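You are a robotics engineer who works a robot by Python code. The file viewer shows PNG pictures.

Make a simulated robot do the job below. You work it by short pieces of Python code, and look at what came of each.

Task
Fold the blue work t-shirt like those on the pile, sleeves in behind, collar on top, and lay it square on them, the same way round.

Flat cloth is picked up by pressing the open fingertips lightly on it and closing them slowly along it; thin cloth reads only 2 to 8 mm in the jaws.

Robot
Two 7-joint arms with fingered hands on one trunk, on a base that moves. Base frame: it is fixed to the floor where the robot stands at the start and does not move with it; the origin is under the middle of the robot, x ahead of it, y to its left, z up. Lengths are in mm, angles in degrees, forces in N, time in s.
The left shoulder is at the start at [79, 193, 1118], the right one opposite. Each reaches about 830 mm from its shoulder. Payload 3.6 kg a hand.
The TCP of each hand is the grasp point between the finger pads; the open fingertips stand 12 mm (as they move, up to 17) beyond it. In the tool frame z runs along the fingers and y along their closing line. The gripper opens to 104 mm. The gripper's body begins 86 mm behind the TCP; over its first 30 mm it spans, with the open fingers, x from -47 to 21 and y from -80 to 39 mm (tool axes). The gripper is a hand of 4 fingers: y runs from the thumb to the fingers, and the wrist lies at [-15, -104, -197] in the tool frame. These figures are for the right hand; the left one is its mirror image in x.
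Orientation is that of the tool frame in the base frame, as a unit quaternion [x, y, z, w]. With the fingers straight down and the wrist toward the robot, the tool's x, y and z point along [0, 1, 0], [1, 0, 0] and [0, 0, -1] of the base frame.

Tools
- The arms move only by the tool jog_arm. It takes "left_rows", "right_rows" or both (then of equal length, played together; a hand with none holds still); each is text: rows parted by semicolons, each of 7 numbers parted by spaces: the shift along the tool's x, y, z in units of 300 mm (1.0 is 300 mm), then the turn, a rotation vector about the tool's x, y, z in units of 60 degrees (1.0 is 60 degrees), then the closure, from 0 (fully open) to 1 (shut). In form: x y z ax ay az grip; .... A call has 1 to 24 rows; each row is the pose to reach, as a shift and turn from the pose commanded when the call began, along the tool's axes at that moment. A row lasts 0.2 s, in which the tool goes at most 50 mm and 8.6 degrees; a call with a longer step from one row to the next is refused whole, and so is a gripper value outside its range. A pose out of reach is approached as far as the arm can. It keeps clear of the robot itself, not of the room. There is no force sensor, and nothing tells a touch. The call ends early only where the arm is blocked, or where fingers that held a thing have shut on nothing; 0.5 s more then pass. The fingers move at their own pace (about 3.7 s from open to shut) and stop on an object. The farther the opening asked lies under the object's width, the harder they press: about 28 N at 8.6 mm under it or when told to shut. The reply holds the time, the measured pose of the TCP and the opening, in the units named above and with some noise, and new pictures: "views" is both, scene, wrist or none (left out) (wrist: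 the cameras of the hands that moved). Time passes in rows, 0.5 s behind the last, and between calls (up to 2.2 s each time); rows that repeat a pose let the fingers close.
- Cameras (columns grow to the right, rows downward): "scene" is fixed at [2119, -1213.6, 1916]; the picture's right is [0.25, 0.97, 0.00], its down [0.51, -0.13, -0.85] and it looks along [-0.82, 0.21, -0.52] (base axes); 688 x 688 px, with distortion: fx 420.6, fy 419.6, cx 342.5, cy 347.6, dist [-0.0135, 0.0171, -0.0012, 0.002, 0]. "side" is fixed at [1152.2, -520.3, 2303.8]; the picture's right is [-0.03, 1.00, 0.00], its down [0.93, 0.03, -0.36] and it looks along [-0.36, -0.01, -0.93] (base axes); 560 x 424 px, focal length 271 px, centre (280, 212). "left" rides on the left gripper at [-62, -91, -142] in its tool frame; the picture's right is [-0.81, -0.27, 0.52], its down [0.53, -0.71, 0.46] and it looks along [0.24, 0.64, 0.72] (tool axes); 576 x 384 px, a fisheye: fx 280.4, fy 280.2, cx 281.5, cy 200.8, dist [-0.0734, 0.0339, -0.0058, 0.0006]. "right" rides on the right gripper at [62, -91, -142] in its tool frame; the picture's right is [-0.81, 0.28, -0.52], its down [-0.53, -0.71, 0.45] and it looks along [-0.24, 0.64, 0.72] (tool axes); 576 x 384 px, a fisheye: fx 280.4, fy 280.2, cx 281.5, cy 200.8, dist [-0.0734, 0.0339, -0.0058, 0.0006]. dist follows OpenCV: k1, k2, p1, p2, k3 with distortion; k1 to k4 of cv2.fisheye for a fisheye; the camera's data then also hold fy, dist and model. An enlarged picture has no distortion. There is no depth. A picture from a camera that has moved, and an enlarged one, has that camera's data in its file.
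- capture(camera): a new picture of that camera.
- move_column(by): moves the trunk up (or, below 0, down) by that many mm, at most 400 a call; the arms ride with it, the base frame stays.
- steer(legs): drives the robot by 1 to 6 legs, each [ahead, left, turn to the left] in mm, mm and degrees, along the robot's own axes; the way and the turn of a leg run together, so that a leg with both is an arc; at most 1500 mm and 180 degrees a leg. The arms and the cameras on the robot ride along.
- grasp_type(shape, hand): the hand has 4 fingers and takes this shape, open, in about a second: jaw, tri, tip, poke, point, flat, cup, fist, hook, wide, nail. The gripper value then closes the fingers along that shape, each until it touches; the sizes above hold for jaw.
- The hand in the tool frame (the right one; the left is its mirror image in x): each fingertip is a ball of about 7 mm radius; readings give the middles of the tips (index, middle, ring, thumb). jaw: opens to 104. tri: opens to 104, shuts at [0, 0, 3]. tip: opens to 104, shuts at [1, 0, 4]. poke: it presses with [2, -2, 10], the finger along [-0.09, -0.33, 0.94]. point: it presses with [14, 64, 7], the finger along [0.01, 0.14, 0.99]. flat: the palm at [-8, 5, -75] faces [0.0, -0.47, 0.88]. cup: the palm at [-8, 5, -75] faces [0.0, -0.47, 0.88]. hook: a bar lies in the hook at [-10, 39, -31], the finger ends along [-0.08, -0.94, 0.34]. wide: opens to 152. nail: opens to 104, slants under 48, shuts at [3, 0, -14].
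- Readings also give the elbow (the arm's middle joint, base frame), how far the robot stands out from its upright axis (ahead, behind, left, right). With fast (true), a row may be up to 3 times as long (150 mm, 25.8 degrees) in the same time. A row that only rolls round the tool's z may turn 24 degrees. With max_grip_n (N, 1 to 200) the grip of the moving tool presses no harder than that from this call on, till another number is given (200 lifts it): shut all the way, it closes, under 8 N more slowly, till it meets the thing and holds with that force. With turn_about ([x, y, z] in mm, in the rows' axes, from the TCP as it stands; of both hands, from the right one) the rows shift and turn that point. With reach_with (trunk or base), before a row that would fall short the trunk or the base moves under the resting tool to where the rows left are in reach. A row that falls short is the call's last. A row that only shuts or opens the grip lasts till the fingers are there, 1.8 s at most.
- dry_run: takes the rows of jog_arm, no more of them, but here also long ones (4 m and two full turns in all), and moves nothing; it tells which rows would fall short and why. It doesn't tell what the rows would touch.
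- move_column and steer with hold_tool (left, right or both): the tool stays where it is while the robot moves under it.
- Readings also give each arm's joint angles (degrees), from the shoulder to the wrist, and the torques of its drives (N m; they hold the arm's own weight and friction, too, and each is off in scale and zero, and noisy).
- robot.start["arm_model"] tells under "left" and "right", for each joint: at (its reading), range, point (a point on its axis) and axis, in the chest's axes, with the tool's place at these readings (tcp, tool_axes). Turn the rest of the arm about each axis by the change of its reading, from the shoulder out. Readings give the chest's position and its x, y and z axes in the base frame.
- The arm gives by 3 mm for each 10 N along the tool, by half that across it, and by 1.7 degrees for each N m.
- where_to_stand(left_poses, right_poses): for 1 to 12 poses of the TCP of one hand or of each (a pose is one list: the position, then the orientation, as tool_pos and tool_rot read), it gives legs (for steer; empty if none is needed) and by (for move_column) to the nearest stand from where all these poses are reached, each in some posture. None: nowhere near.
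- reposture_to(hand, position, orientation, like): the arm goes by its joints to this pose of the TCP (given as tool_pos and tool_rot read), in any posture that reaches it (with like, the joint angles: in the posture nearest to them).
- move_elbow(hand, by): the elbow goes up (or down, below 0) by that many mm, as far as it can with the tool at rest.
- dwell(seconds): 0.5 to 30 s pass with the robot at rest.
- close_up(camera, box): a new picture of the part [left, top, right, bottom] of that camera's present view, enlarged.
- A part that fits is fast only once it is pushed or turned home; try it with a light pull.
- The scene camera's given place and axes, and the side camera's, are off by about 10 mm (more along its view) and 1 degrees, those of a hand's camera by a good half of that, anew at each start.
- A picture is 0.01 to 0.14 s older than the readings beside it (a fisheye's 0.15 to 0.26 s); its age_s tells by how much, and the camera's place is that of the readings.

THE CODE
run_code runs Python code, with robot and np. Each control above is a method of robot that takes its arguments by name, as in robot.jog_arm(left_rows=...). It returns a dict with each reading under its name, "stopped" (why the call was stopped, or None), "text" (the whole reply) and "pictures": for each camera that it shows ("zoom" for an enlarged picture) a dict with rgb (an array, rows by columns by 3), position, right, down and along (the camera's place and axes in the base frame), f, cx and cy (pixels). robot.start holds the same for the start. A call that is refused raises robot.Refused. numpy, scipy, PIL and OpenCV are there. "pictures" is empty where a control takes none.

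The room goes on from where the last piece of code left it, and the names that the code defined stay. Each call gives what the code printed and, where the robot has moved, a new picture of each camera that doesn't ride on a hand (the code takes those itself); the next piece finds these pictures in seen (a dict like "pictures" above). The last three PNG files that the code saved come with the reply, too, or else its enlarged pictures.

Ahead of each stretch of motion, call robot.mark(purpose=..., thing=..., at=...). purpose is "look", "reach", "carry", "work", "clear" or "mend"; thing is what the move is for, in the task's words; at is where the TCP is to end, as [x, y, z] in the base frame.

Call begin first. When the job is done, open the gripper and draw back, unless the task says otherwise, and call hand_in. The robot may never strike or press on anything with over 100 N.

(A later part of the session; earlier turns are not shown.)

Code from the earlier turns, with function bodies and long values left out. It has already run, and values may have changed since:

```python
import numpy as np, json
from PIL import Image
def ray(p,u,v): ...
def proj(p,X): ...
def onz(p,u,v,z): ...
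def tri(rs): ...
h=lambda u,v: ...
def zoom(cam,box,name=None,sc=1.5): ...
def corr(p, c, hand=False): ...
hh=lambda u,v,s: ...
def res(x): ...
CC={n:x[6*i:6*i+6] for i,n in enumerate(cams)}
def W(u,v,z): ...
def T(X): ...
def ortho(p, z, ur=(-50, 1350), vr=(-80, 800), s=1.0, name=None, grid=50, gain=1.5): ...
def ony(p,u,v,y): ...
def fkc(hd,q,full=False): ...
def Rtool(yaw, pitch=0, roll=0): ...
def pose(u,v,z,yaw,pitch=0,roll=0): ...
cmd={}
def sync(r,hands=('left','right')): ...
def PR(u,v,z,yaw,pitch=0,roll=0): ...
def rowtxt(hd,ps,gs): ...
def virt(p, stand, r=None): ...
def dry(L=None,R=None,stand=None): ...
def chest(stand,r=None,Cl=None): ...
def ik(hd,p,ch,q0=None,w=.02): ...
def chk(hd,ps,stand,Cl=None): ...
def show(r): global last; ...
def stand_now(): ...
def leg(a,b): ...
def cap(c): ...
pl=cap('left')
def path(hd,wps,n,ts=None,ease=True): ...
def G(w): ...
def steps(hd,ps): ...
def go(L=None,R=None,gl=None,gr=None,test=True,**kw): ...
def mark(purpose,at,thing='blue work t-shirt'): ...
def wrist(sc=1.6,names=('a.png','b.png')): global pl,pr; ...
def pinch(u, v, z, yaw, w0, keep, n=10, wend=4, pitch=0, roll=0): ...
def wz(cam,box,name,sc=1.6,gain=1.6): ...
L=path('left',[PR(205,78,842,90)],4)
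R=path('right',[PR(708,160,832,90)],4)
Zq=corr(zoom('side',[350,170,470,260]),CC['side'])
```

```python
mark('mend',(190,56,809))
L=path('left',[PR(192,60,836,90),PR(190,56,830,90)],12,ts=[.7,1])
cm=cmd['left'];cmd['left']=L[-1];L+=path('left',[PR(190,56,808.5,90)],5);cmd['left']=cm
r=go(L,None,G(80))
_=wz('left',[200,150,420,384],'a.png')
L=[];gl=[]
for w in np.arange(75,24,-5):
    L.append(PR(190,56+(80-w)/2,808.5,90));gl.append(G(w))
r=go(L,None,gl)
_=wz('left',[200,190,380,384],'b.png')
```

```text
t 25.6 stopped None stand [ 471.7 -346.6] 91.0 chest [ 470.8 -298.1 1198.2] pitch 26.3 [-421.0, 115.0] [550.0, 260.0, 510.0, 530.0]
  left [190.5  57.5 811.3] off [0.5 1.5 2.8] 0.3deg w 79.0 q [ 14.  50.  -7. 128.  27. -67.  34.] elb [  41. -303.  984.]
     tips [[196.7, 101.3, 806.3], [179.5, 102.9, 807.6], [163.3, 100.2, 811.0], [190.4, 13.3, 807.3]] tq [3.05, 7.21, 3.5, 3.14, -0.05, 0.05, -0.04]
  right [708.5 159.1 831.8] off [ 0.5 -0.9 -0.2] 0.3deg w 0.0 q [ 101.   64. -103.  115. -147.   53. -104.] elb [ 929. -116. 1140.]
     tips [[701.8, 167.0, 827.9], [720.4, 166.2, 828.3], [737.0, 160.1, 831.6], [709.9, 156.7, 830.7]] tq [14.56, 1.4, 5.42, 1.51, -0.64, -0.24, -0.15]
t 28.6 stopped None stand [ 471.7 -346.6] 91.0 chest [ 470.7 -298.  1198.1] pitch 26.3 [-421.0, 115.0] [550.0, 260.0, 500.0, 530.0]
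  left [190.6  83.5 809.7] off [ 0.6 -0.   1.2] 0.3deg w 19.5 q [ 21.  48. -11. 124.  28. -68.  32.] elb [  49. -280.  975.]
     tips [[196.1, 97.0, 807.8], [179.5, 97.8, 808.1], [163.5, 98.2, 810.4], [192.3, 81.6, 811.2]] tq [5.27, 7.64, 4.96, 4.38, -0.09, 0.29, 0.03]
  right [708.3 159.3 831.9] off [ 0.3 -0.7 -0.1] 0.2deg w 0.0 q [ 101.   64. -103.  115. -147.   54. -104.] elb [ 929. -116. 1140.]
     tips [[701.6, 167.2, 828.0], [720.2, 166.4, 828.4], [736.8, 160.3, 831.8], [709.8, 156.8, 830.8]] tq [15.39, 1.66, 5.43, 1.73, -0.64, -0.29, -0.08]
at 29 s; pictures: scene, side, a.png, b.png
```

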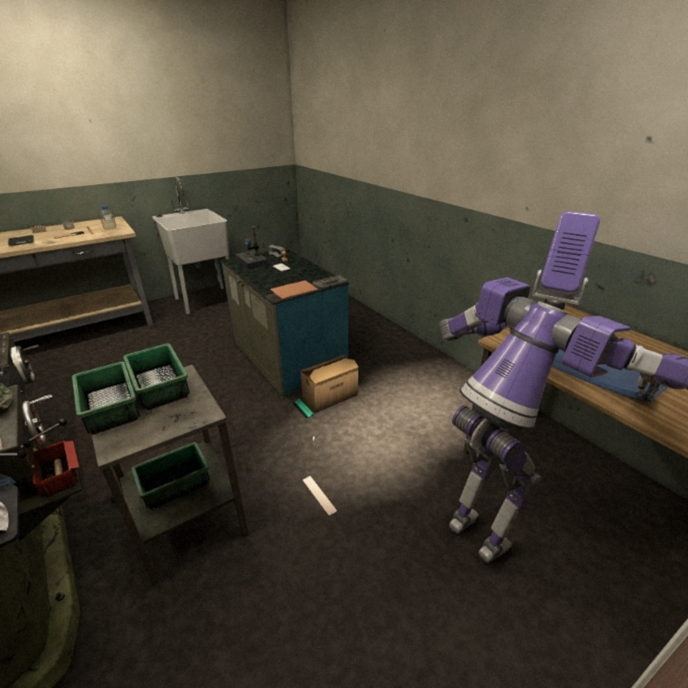

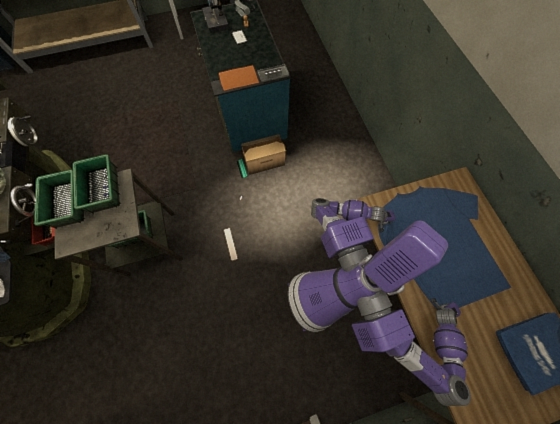

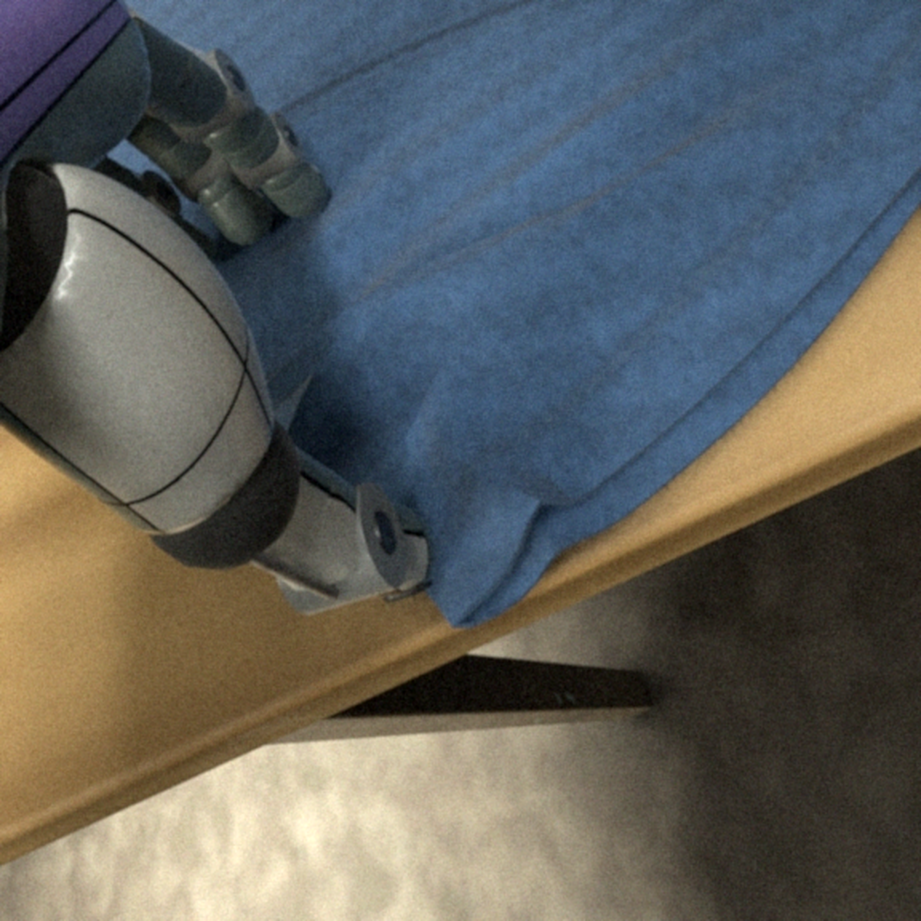

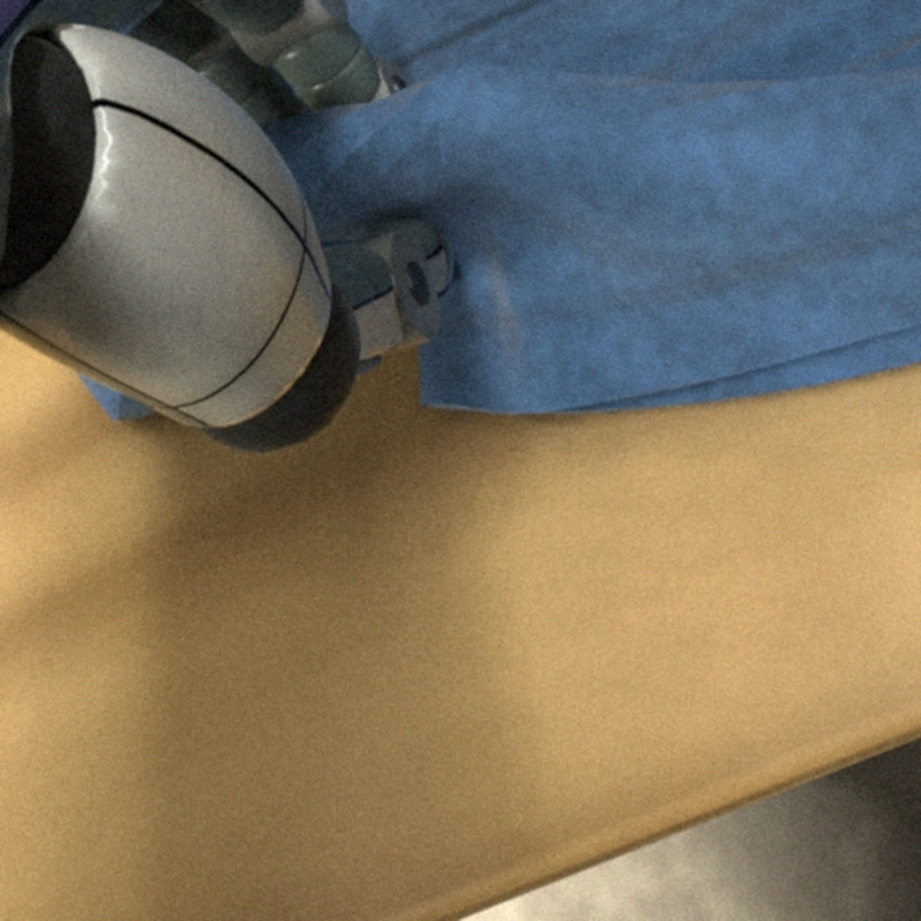

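```python
L=[PR(190,86,809,90)]*3
cm=cmd['left'];cmd['left']=L[-1];L+=path('left',[PR(190,100,850,90)],4);cmd['left']=cm
r=go(L,None,1.,max_grip_n=15)
wrist(1.8)
Zq=corr(zoom('side',[350,165,530,325]),CC['side'])
ortho(Zq,802,ur=(0,800),vr=(-20,780),s=1.3,name='c.png',grid=50)
```

```text
t 31.4 stopped None stand [ 471.7 -346.6] 91.0 chest [ 470.6 -297.6 1198.1] pitch 26.4 [-421.0, 115.0] [550.0, 260.0, 500.0, 530.0]
  left [190.7 100.5 850.5] off [0.7 0.5 0.5] 0.3deg w 8.0 q [ 28.  49. -10. 125.  32. -75.  32.] elb [  44. -254.  983.]
     tips [[198.0, 112.3, 847.0], [180.1, 108.6, 848.9], [163.0, 107.5, 849.9], [192.2, 96.6, 850.7]] tq [6.44, 7.89, 5.97, 4.55, -0.25, 0.5, 0.08]
  right [708.4 159.4 831.8] off [ 0.4 -0.6 -0.2] 0.3deg w 0.0 q [ 101.   64. -103.  115. -147.   54. -104.] elb [ 929. -116. 1140.]
     tips [[701.7, 167.4, 827.9], [720.3, 166.6, 828.3], [736.9, 160.4, 831.7], [709.9, 157.0, 830.7]] tq [15.05, 1.72, 5.53, 2.07, -0.64, -0.32, -0.12]
at 32 s; pictures: scene, side, a.png, b.png, c.png
```

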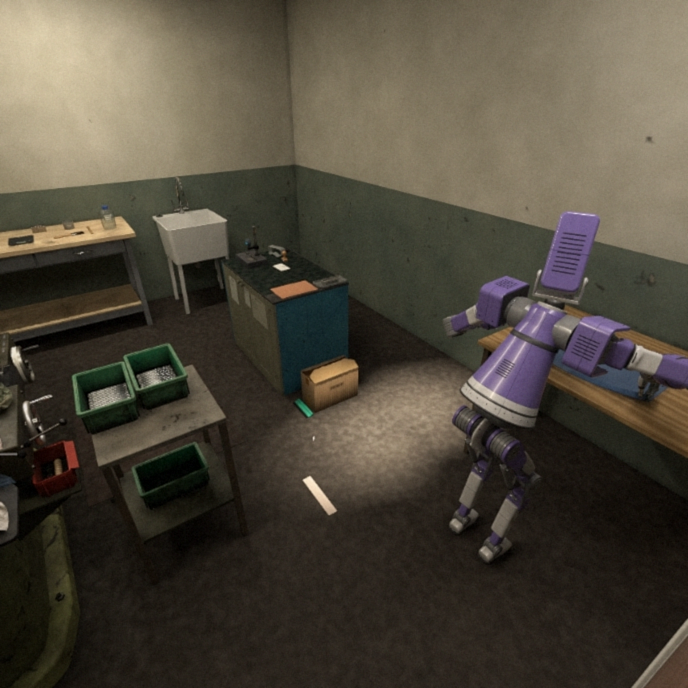

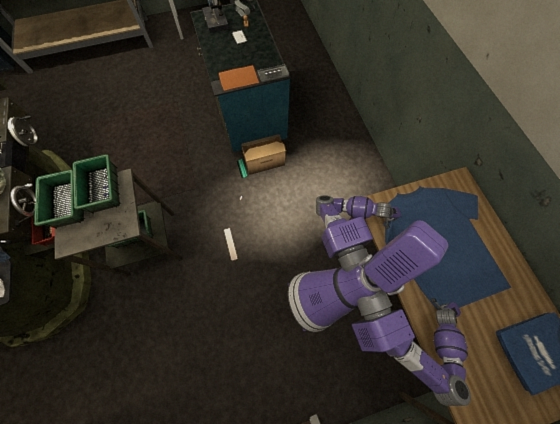

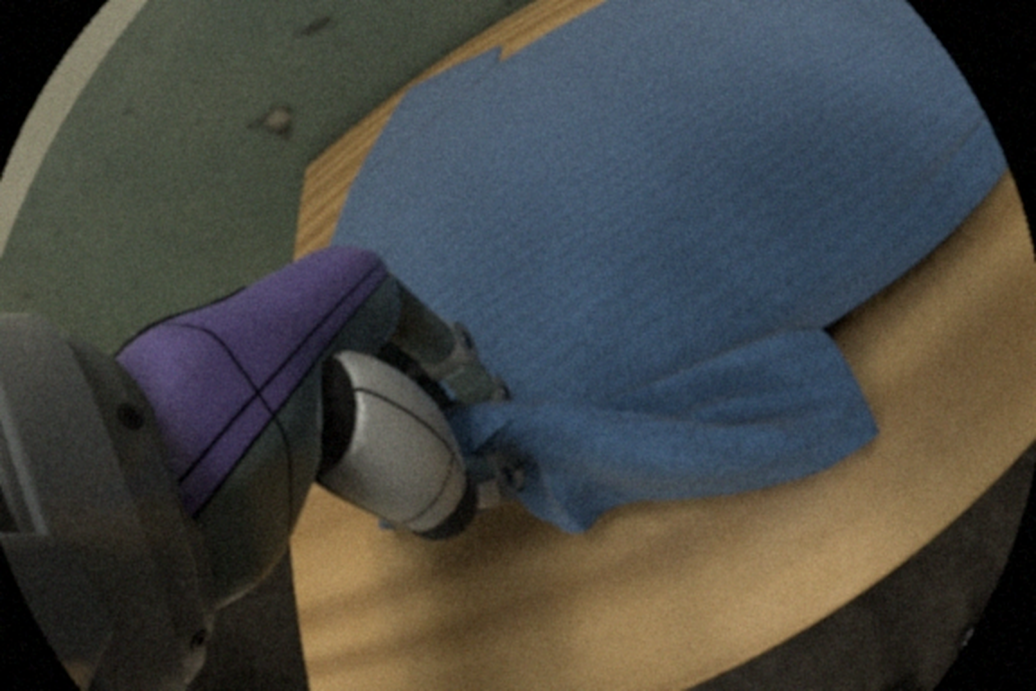

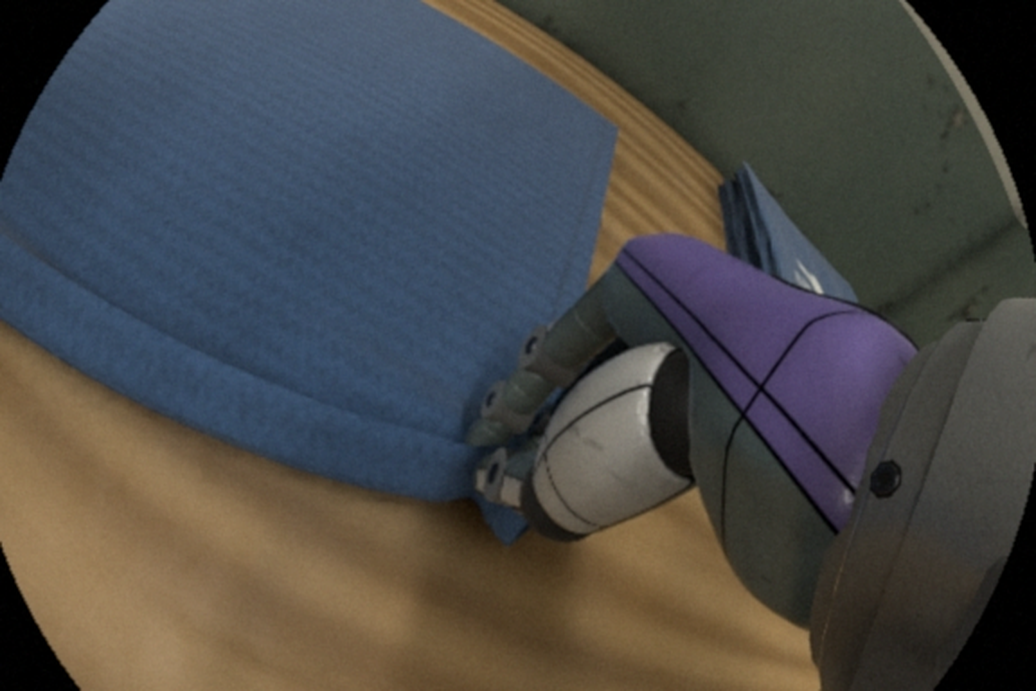

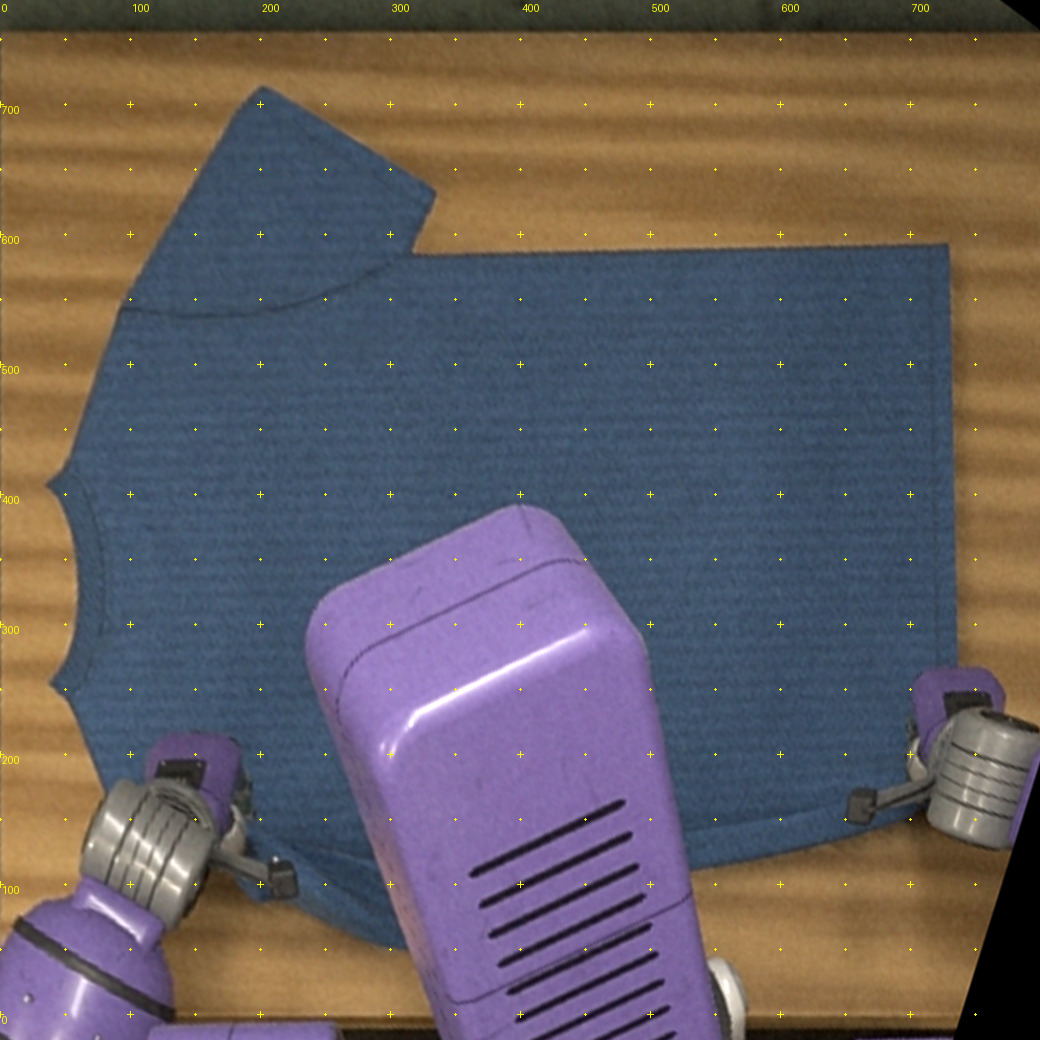

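```python
mark('work',(186,300,832))
L=path('left',[PR(188,145,890,90,-3),PR(186,205,903,90,-7),PR(185,262,880,90,-12),PR(185,298,838,90,-15)],16,ts=[.25,.5,.75,1])
R=path('right',[PR(710,182,852,90,-5),PR(711,212,860,90,-12),PR(712,243,850,90,-20),PR(712,260,832,90,-25)],16,ts=[.25,.5,.75,1])
r=go(L,R)
wrist(1.8)
Zq=corr(zoom('side',[350,165,530,325]),CC['side'])
ortho(Zq,805,ur=(0,800),vr=(-20,780),s=1.3,name='c.png',grid=50)
```

```text
t 35.5 stopped None stand [ 471.7 -346.6] 91.0 chest [ 470.5 -297.8 1197.9] pitch 26.4 [-421.0, 115.0] [720.0, 260.0, 380.0, 430.0]
  left [185.9 298.1 839. ] off [0.9 0.1 1. ] 0.2deg w 7.8 q [ 79.  25. -30.  56.  36. -77.   7.] elb [ 156.  -40. 1034.]
     tips [[191.8, 306.9, 833.5], [175.2, 305.5, 835.4], [158.2, 304.7, 836.8], [187.4, 294.4, 840.2]] tq [15.6, 3.31, 3.83, 5.42, -0.07, 0.47, 0.05]
  right [711.9 259.5 831.9] off [-0.1 -0.5 -0.1] 0.3deg w 0.0 q [ 107.   38. -100.   62.  -96.   62. -151.] elb [ 824.  -11. 1140.]
     tips [[705.2, 265.1, 825.0], [723.8, 264.5, 825.7], [740.4, 260.3, 831.2], [712.1, 257.1, 832.7]] tq [24.73, 1.32, 4.58, 0.37, -0.34, -0.46, -0.1]
at 38 s; pictures: scene, side, a.png, b.png, c.png
```

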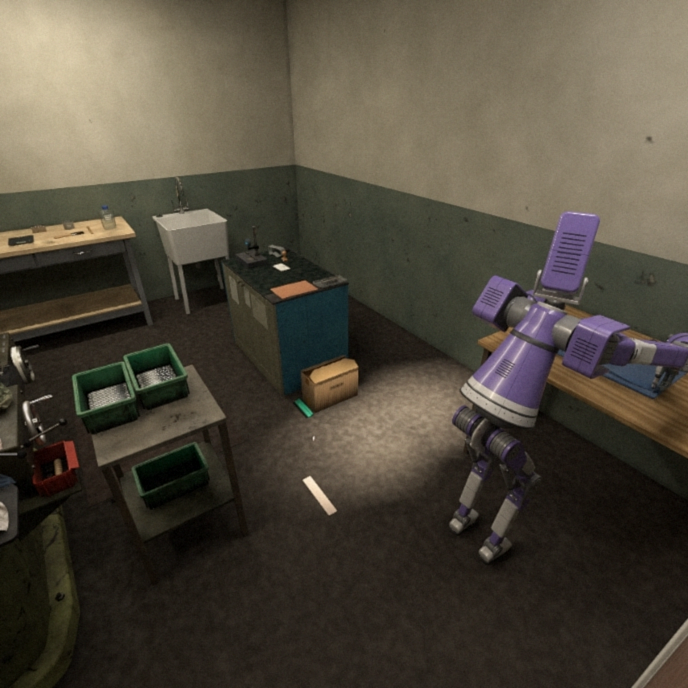

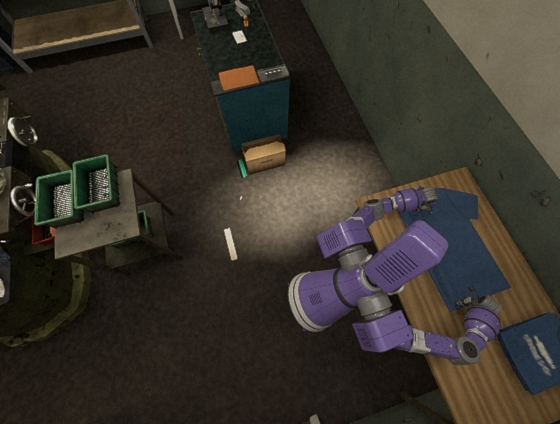

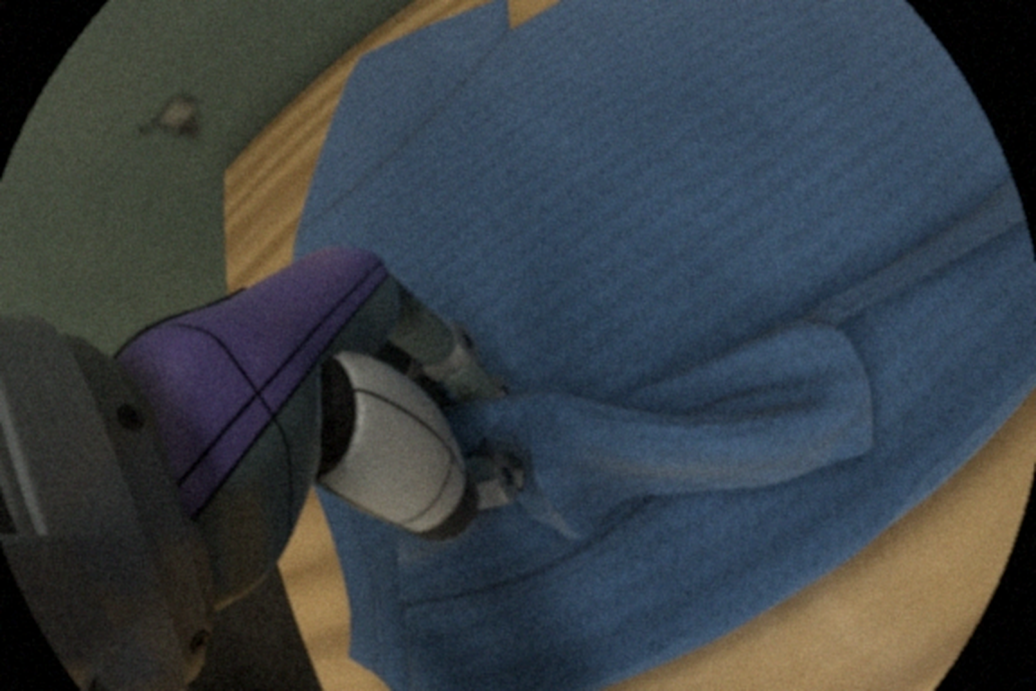

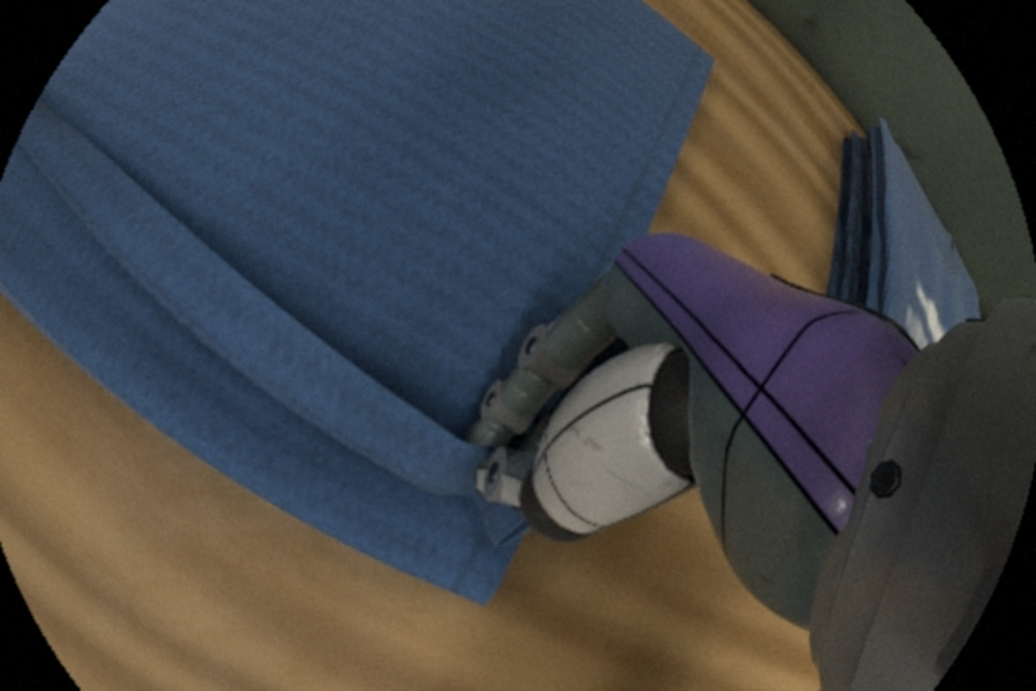

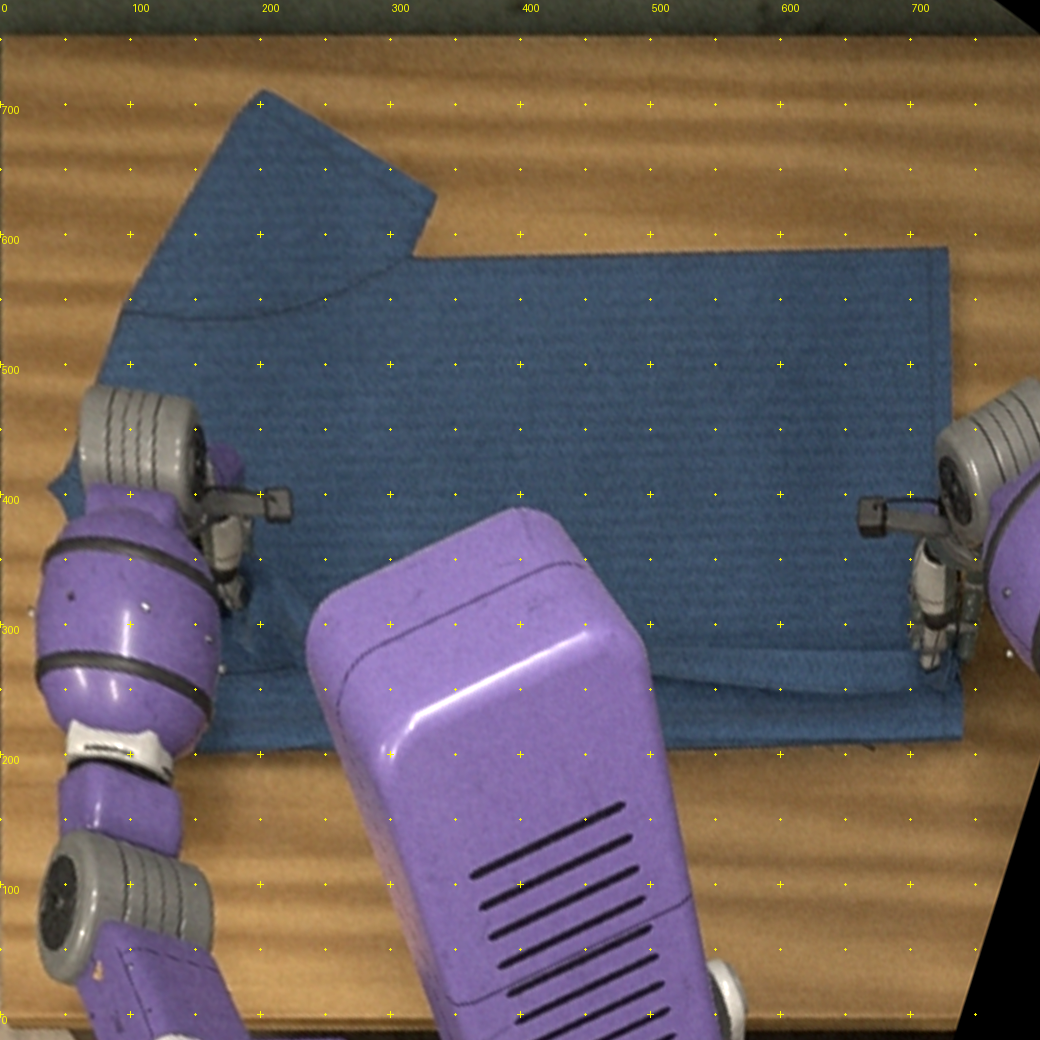

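```python
mark('clear',(186,322,832))
n=8
L=path('left',[PR(185,320,832,90,-8)],n,ease=False);R=path('right',[PR(712,281,828,90,-14)],n,ease=False)
gs=[G(min(42,12+5*i)) for i in range(n)]
r=go(L,R,gs,gs)
wrist(1.8)
Zq=corr(zoom('side',[350,165,530,325]),CC['side'])
ortho(Zq,805,ur=(0,800),vr=(100,600),s=1.3,name='c.png',grid=50)
```

```text
t 40.1 stopped None stand [ 471.7 -346.6] 91.0 chest [ 470.6 -297.5 1197.5] pitch 26.4 [-421.0, 115.0] [740.0, 260.0, 380.0, 440.0]
  left [185.  320.9 833.2] off [-0.   0.9  1.2] 0.1deg w 39.2 q [ 78.  24. -29.  55.  34. -69.   7.] elb [ 157.  -44. 1027.]
     tips [[190.8, 348.1, 825.4], [173.7, 347.7, 825.9], [158.4, 349.2, 829.3], [185.9, 292.0, 834.3]] tq [16.04, 2.41, 3.87, 5.11, 0.07, 0.59, -0.01]
  right [712.7 280.5 827.5] off [ 0.7 -0.5 -0.5] 0.2deg w 40.2 q [ 107.   41. -103.   69. -105.   51. -142.] elb [ 841.  -22. 1142.]
     tips [[707.3, 307.3, 817.0], [723.3, 306.9, 816.7], [740.5, 308.4, 820.7], [712.5, 251.9, 831.6]] tq [22.92, 0.66, 5.14, 0.23, -0.26, -0.65, -0.15]
at 40 s; pictures: scene, side, a.png, b.png, c.png
```

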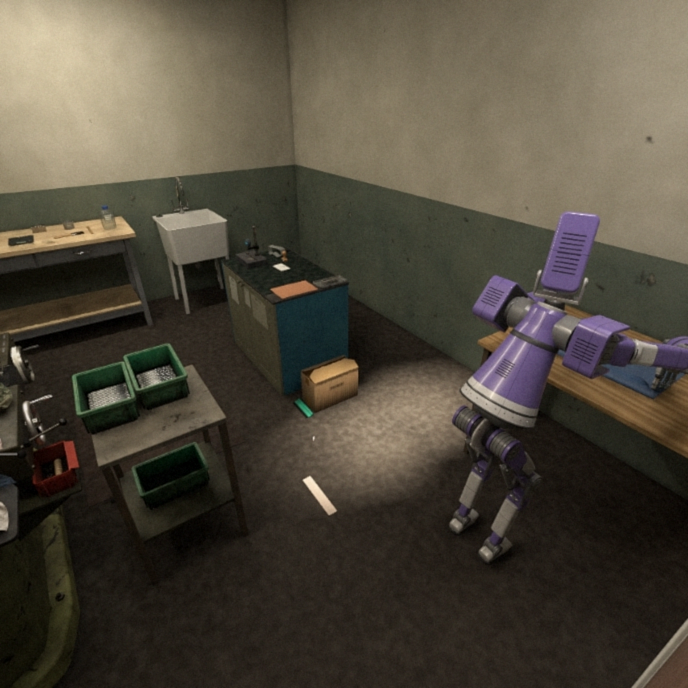

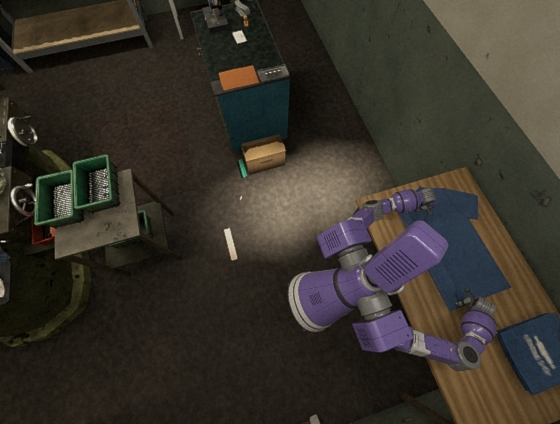

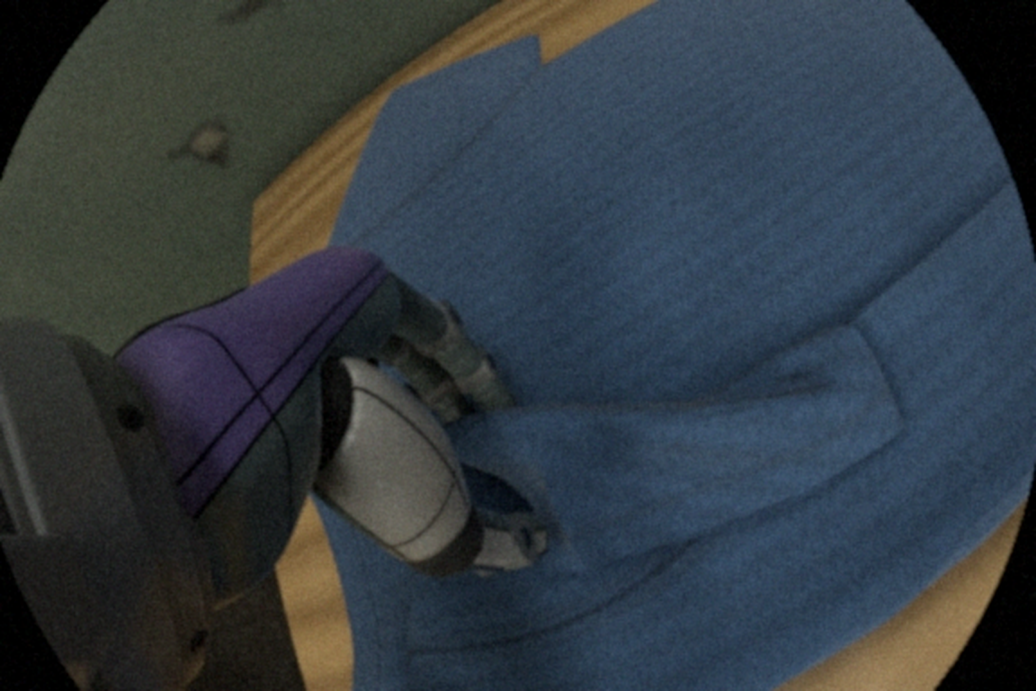

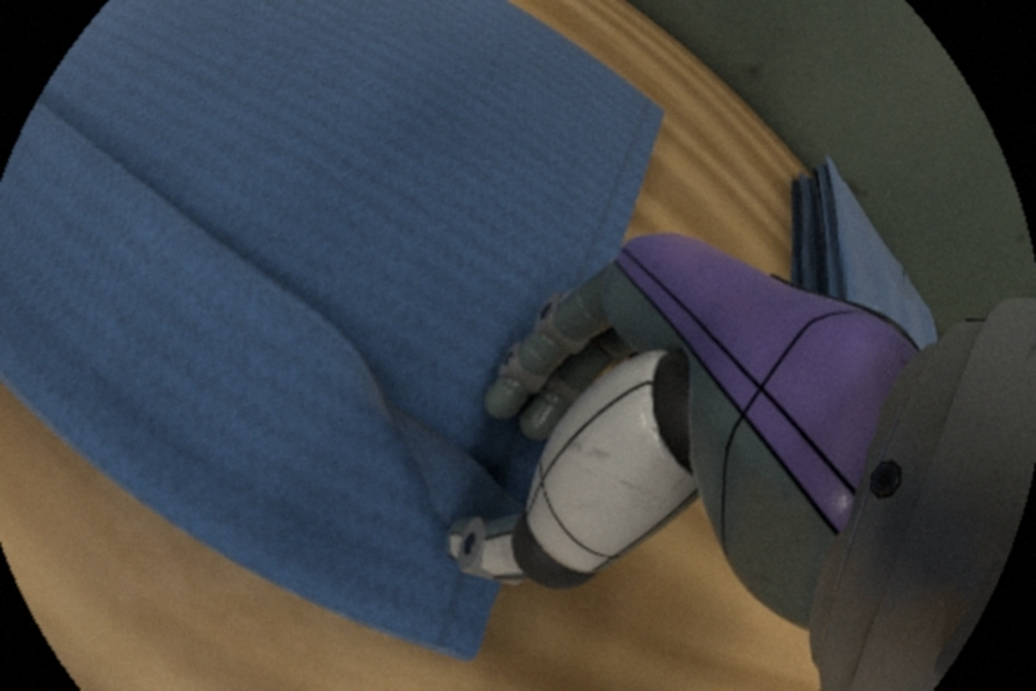

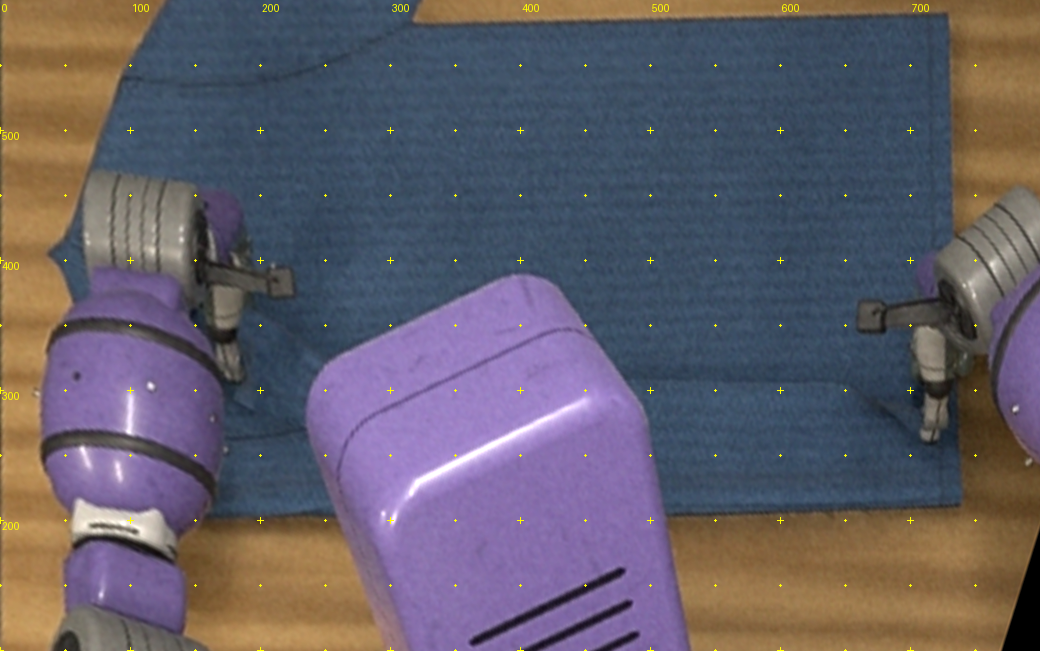

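```python
_=wz('left',[200,170,420,384],'a.png');_=wz('right',[180,170,360,350],'b.png')
_=wz('scene',[600,335,688,415],'c.png',1.3)
```

```text
at 40 s; pictures: a.png, b.png, c.png
```

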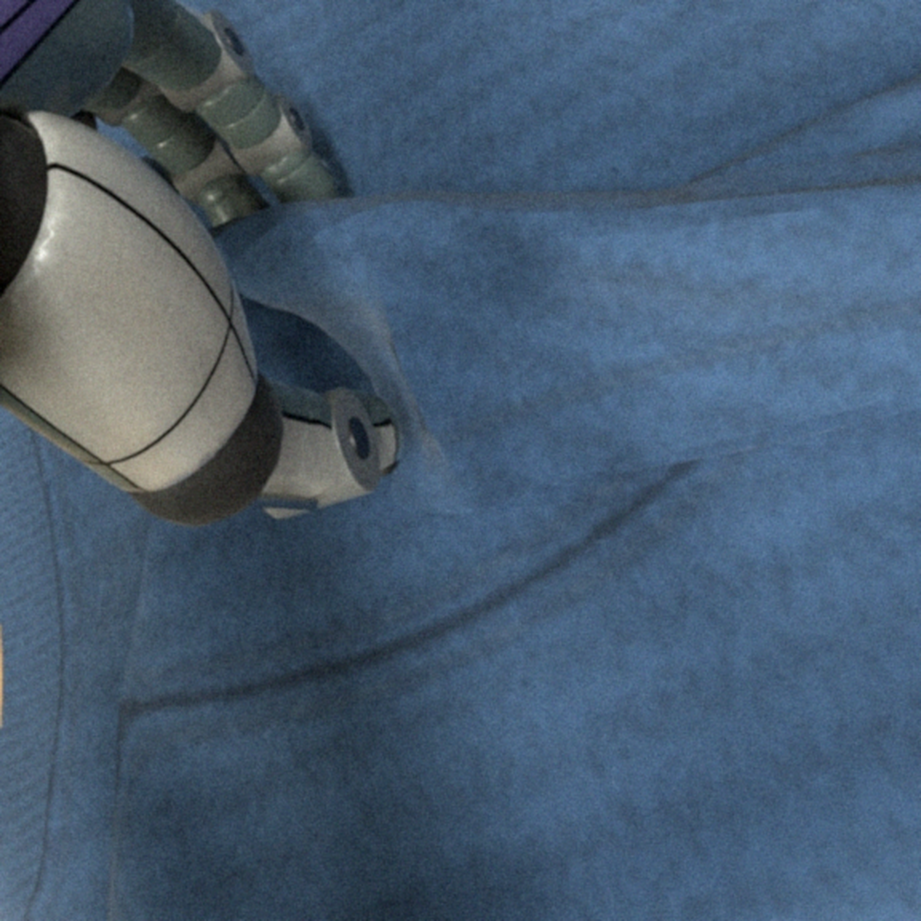

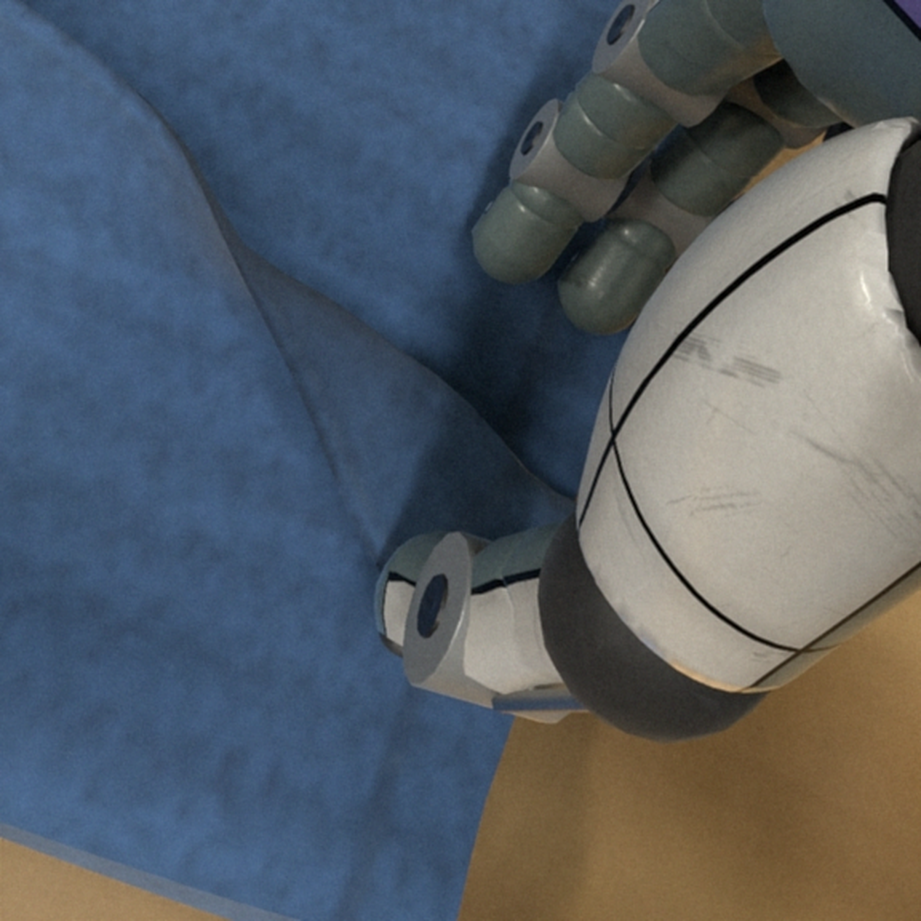

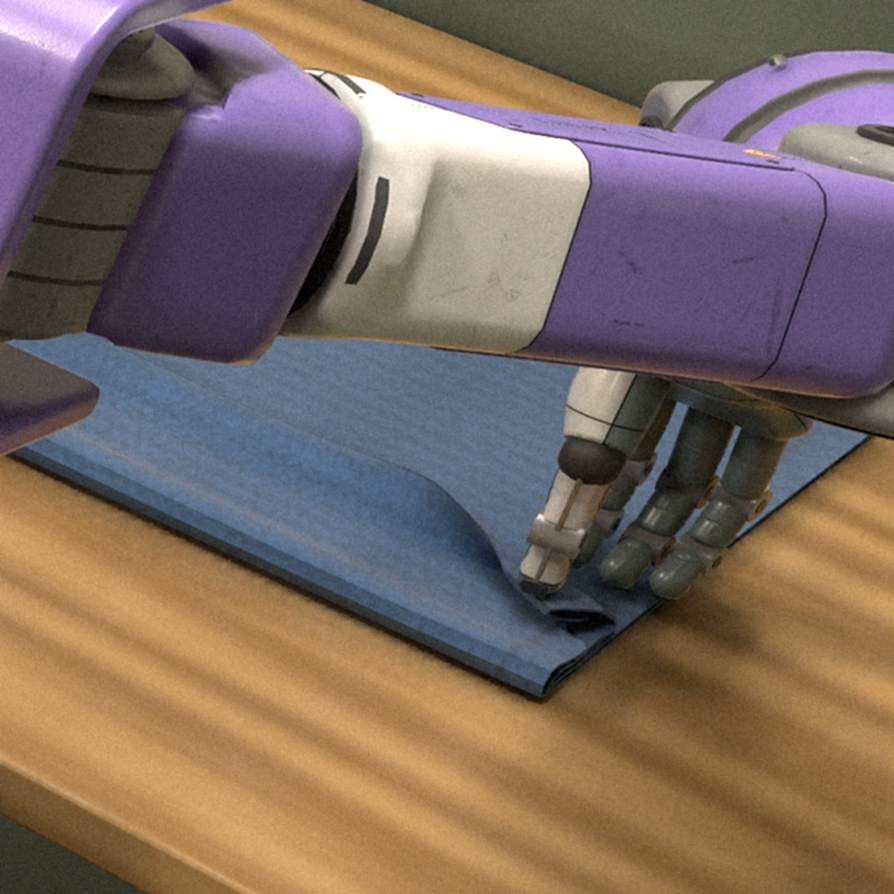

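```python
mark('clear',(185,400,880))
L=path('left',[PR(185,335,826,90,3),PR(185,385,824,90,10),PR(185,408,835,90,14),PR(185,415,885,90,16)],16,ts=[.2,.55,.75,1])
R=path('right',[PR(714,292,821,90,2),PR(716,330,820,90,6),PR(716,352,826,90,8),PR(714,365,885,90,8)],16,ts=[.2,.55,.75,1])
r=go(L,R)
wrist(1.8)
Zq=corr(zoom('side',[350,165,530,325]),CC['side'])
ortho(Zq,805,ur=(0,800),vr=(100,760),s=1.3,name='c.png',grid=50)
```

```text
t 44.0 stopped None stand [ 471.7 -346.6] 91.0 chest [ 470.7 -297.7 1197.5] pitch 26.4 [-421.0, 115.0] [820.0, 260.0, 360.0, 440.0]
  left [185.4 414.8 886. ] off [ 0.4 -0.2  1. ] 0.2deg w 39.5 q [ 81.  21. -26.  48.  30. -43.   3.] elb [ 173.  -29. 1039.]
     tips [[191.3, 442.9, 890.0], [174.2, 442.3, 890.2], [158.9, 442.3, 893.9], [186.3, 388.0, 875.3]] tq [17.21, 2.6, 3.13, 6.02, -0.05, 0.74, 0.07]
  right [714.9 365.  885.1] off [ 0.9 -0.   0.1] 0.2deg w 41.2 q [ 109.   41. -101.   68. -124.   38. -130.] elb [ 840.  -20. 1149.]
     tips [[709.5, 393.7, 885.2], [725.6, 393.5, 884.8], [742.7, 393.4, 889.1], [714.8, 336.8, 878.3]] tq [23.57, 0.26, 5.52, 0.02, -0.35, -0.87, -0.14]
at 44 s; pictures: scene, side, a.png, b.png, c.png
```

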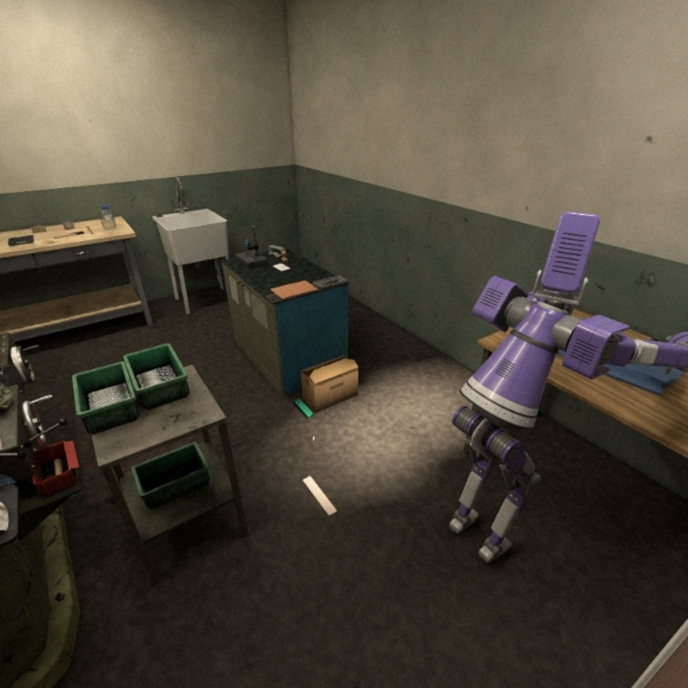

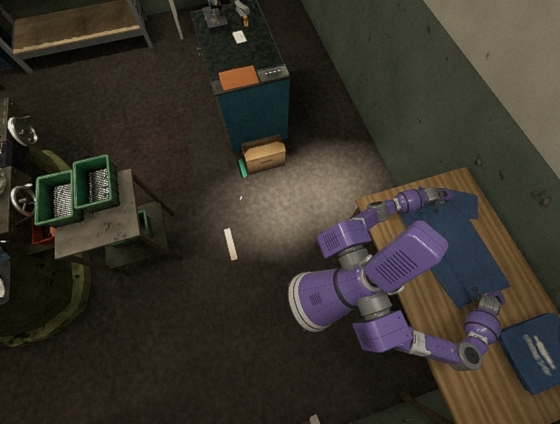

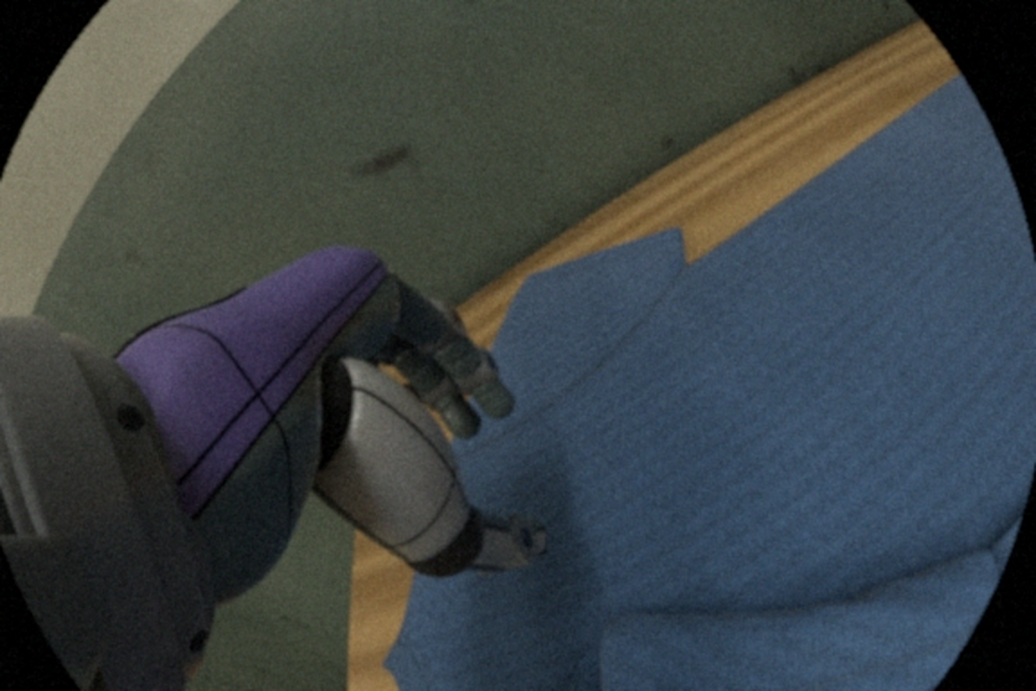

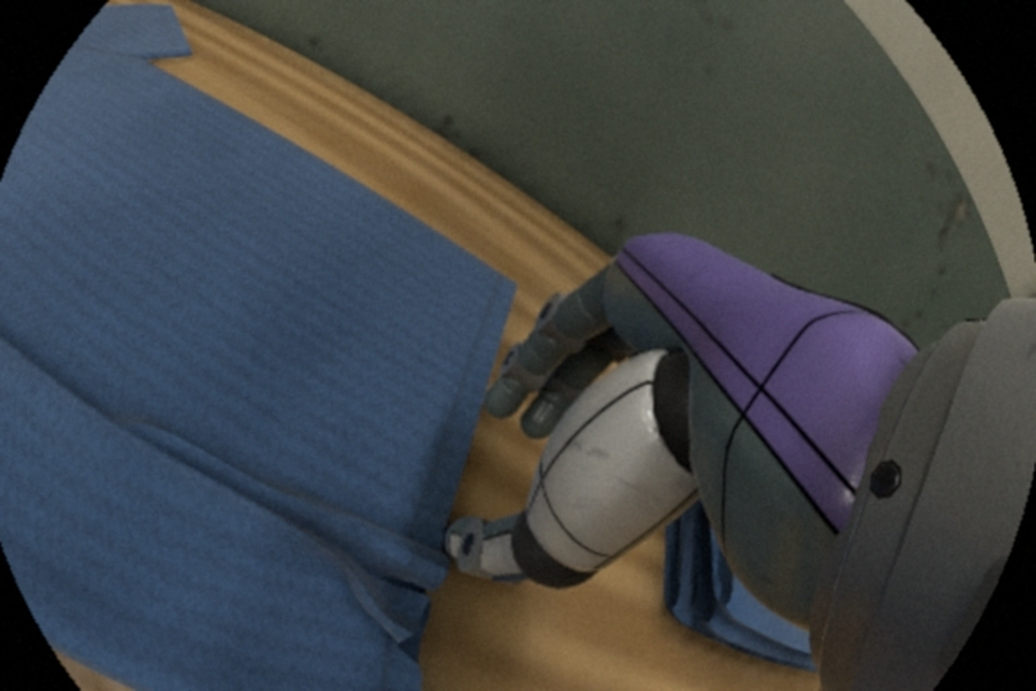

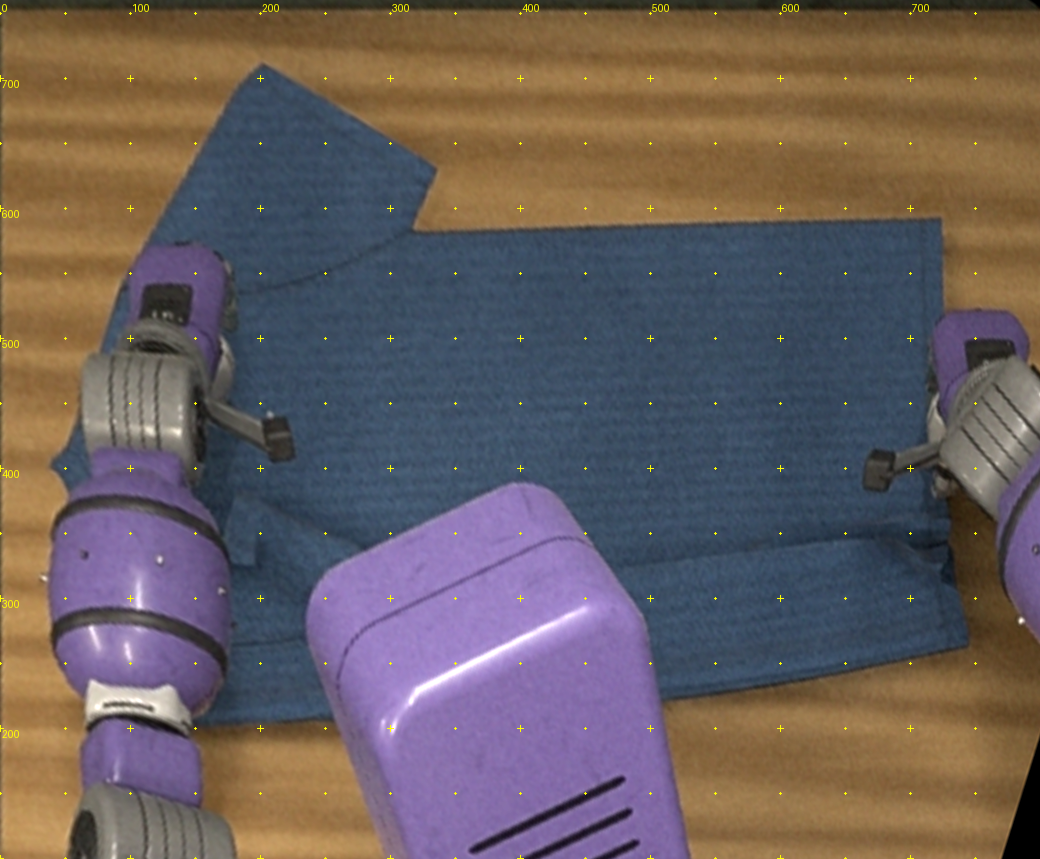

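```python
_=wz('right',[130,230,290,384],'a.png')
_=wz('scene',[600,335,688,415],'b.png',1.3)
Zq=corr(zoom('side',[430,270,510,330]),CC['side'])
ortho(Zq,806,ur=(500,800),vr=(180,430),s=3.5,name='c.png',grid=25,gain=2)
```

```text
at 44 s; pictures: a.png, b.png, c.png
```

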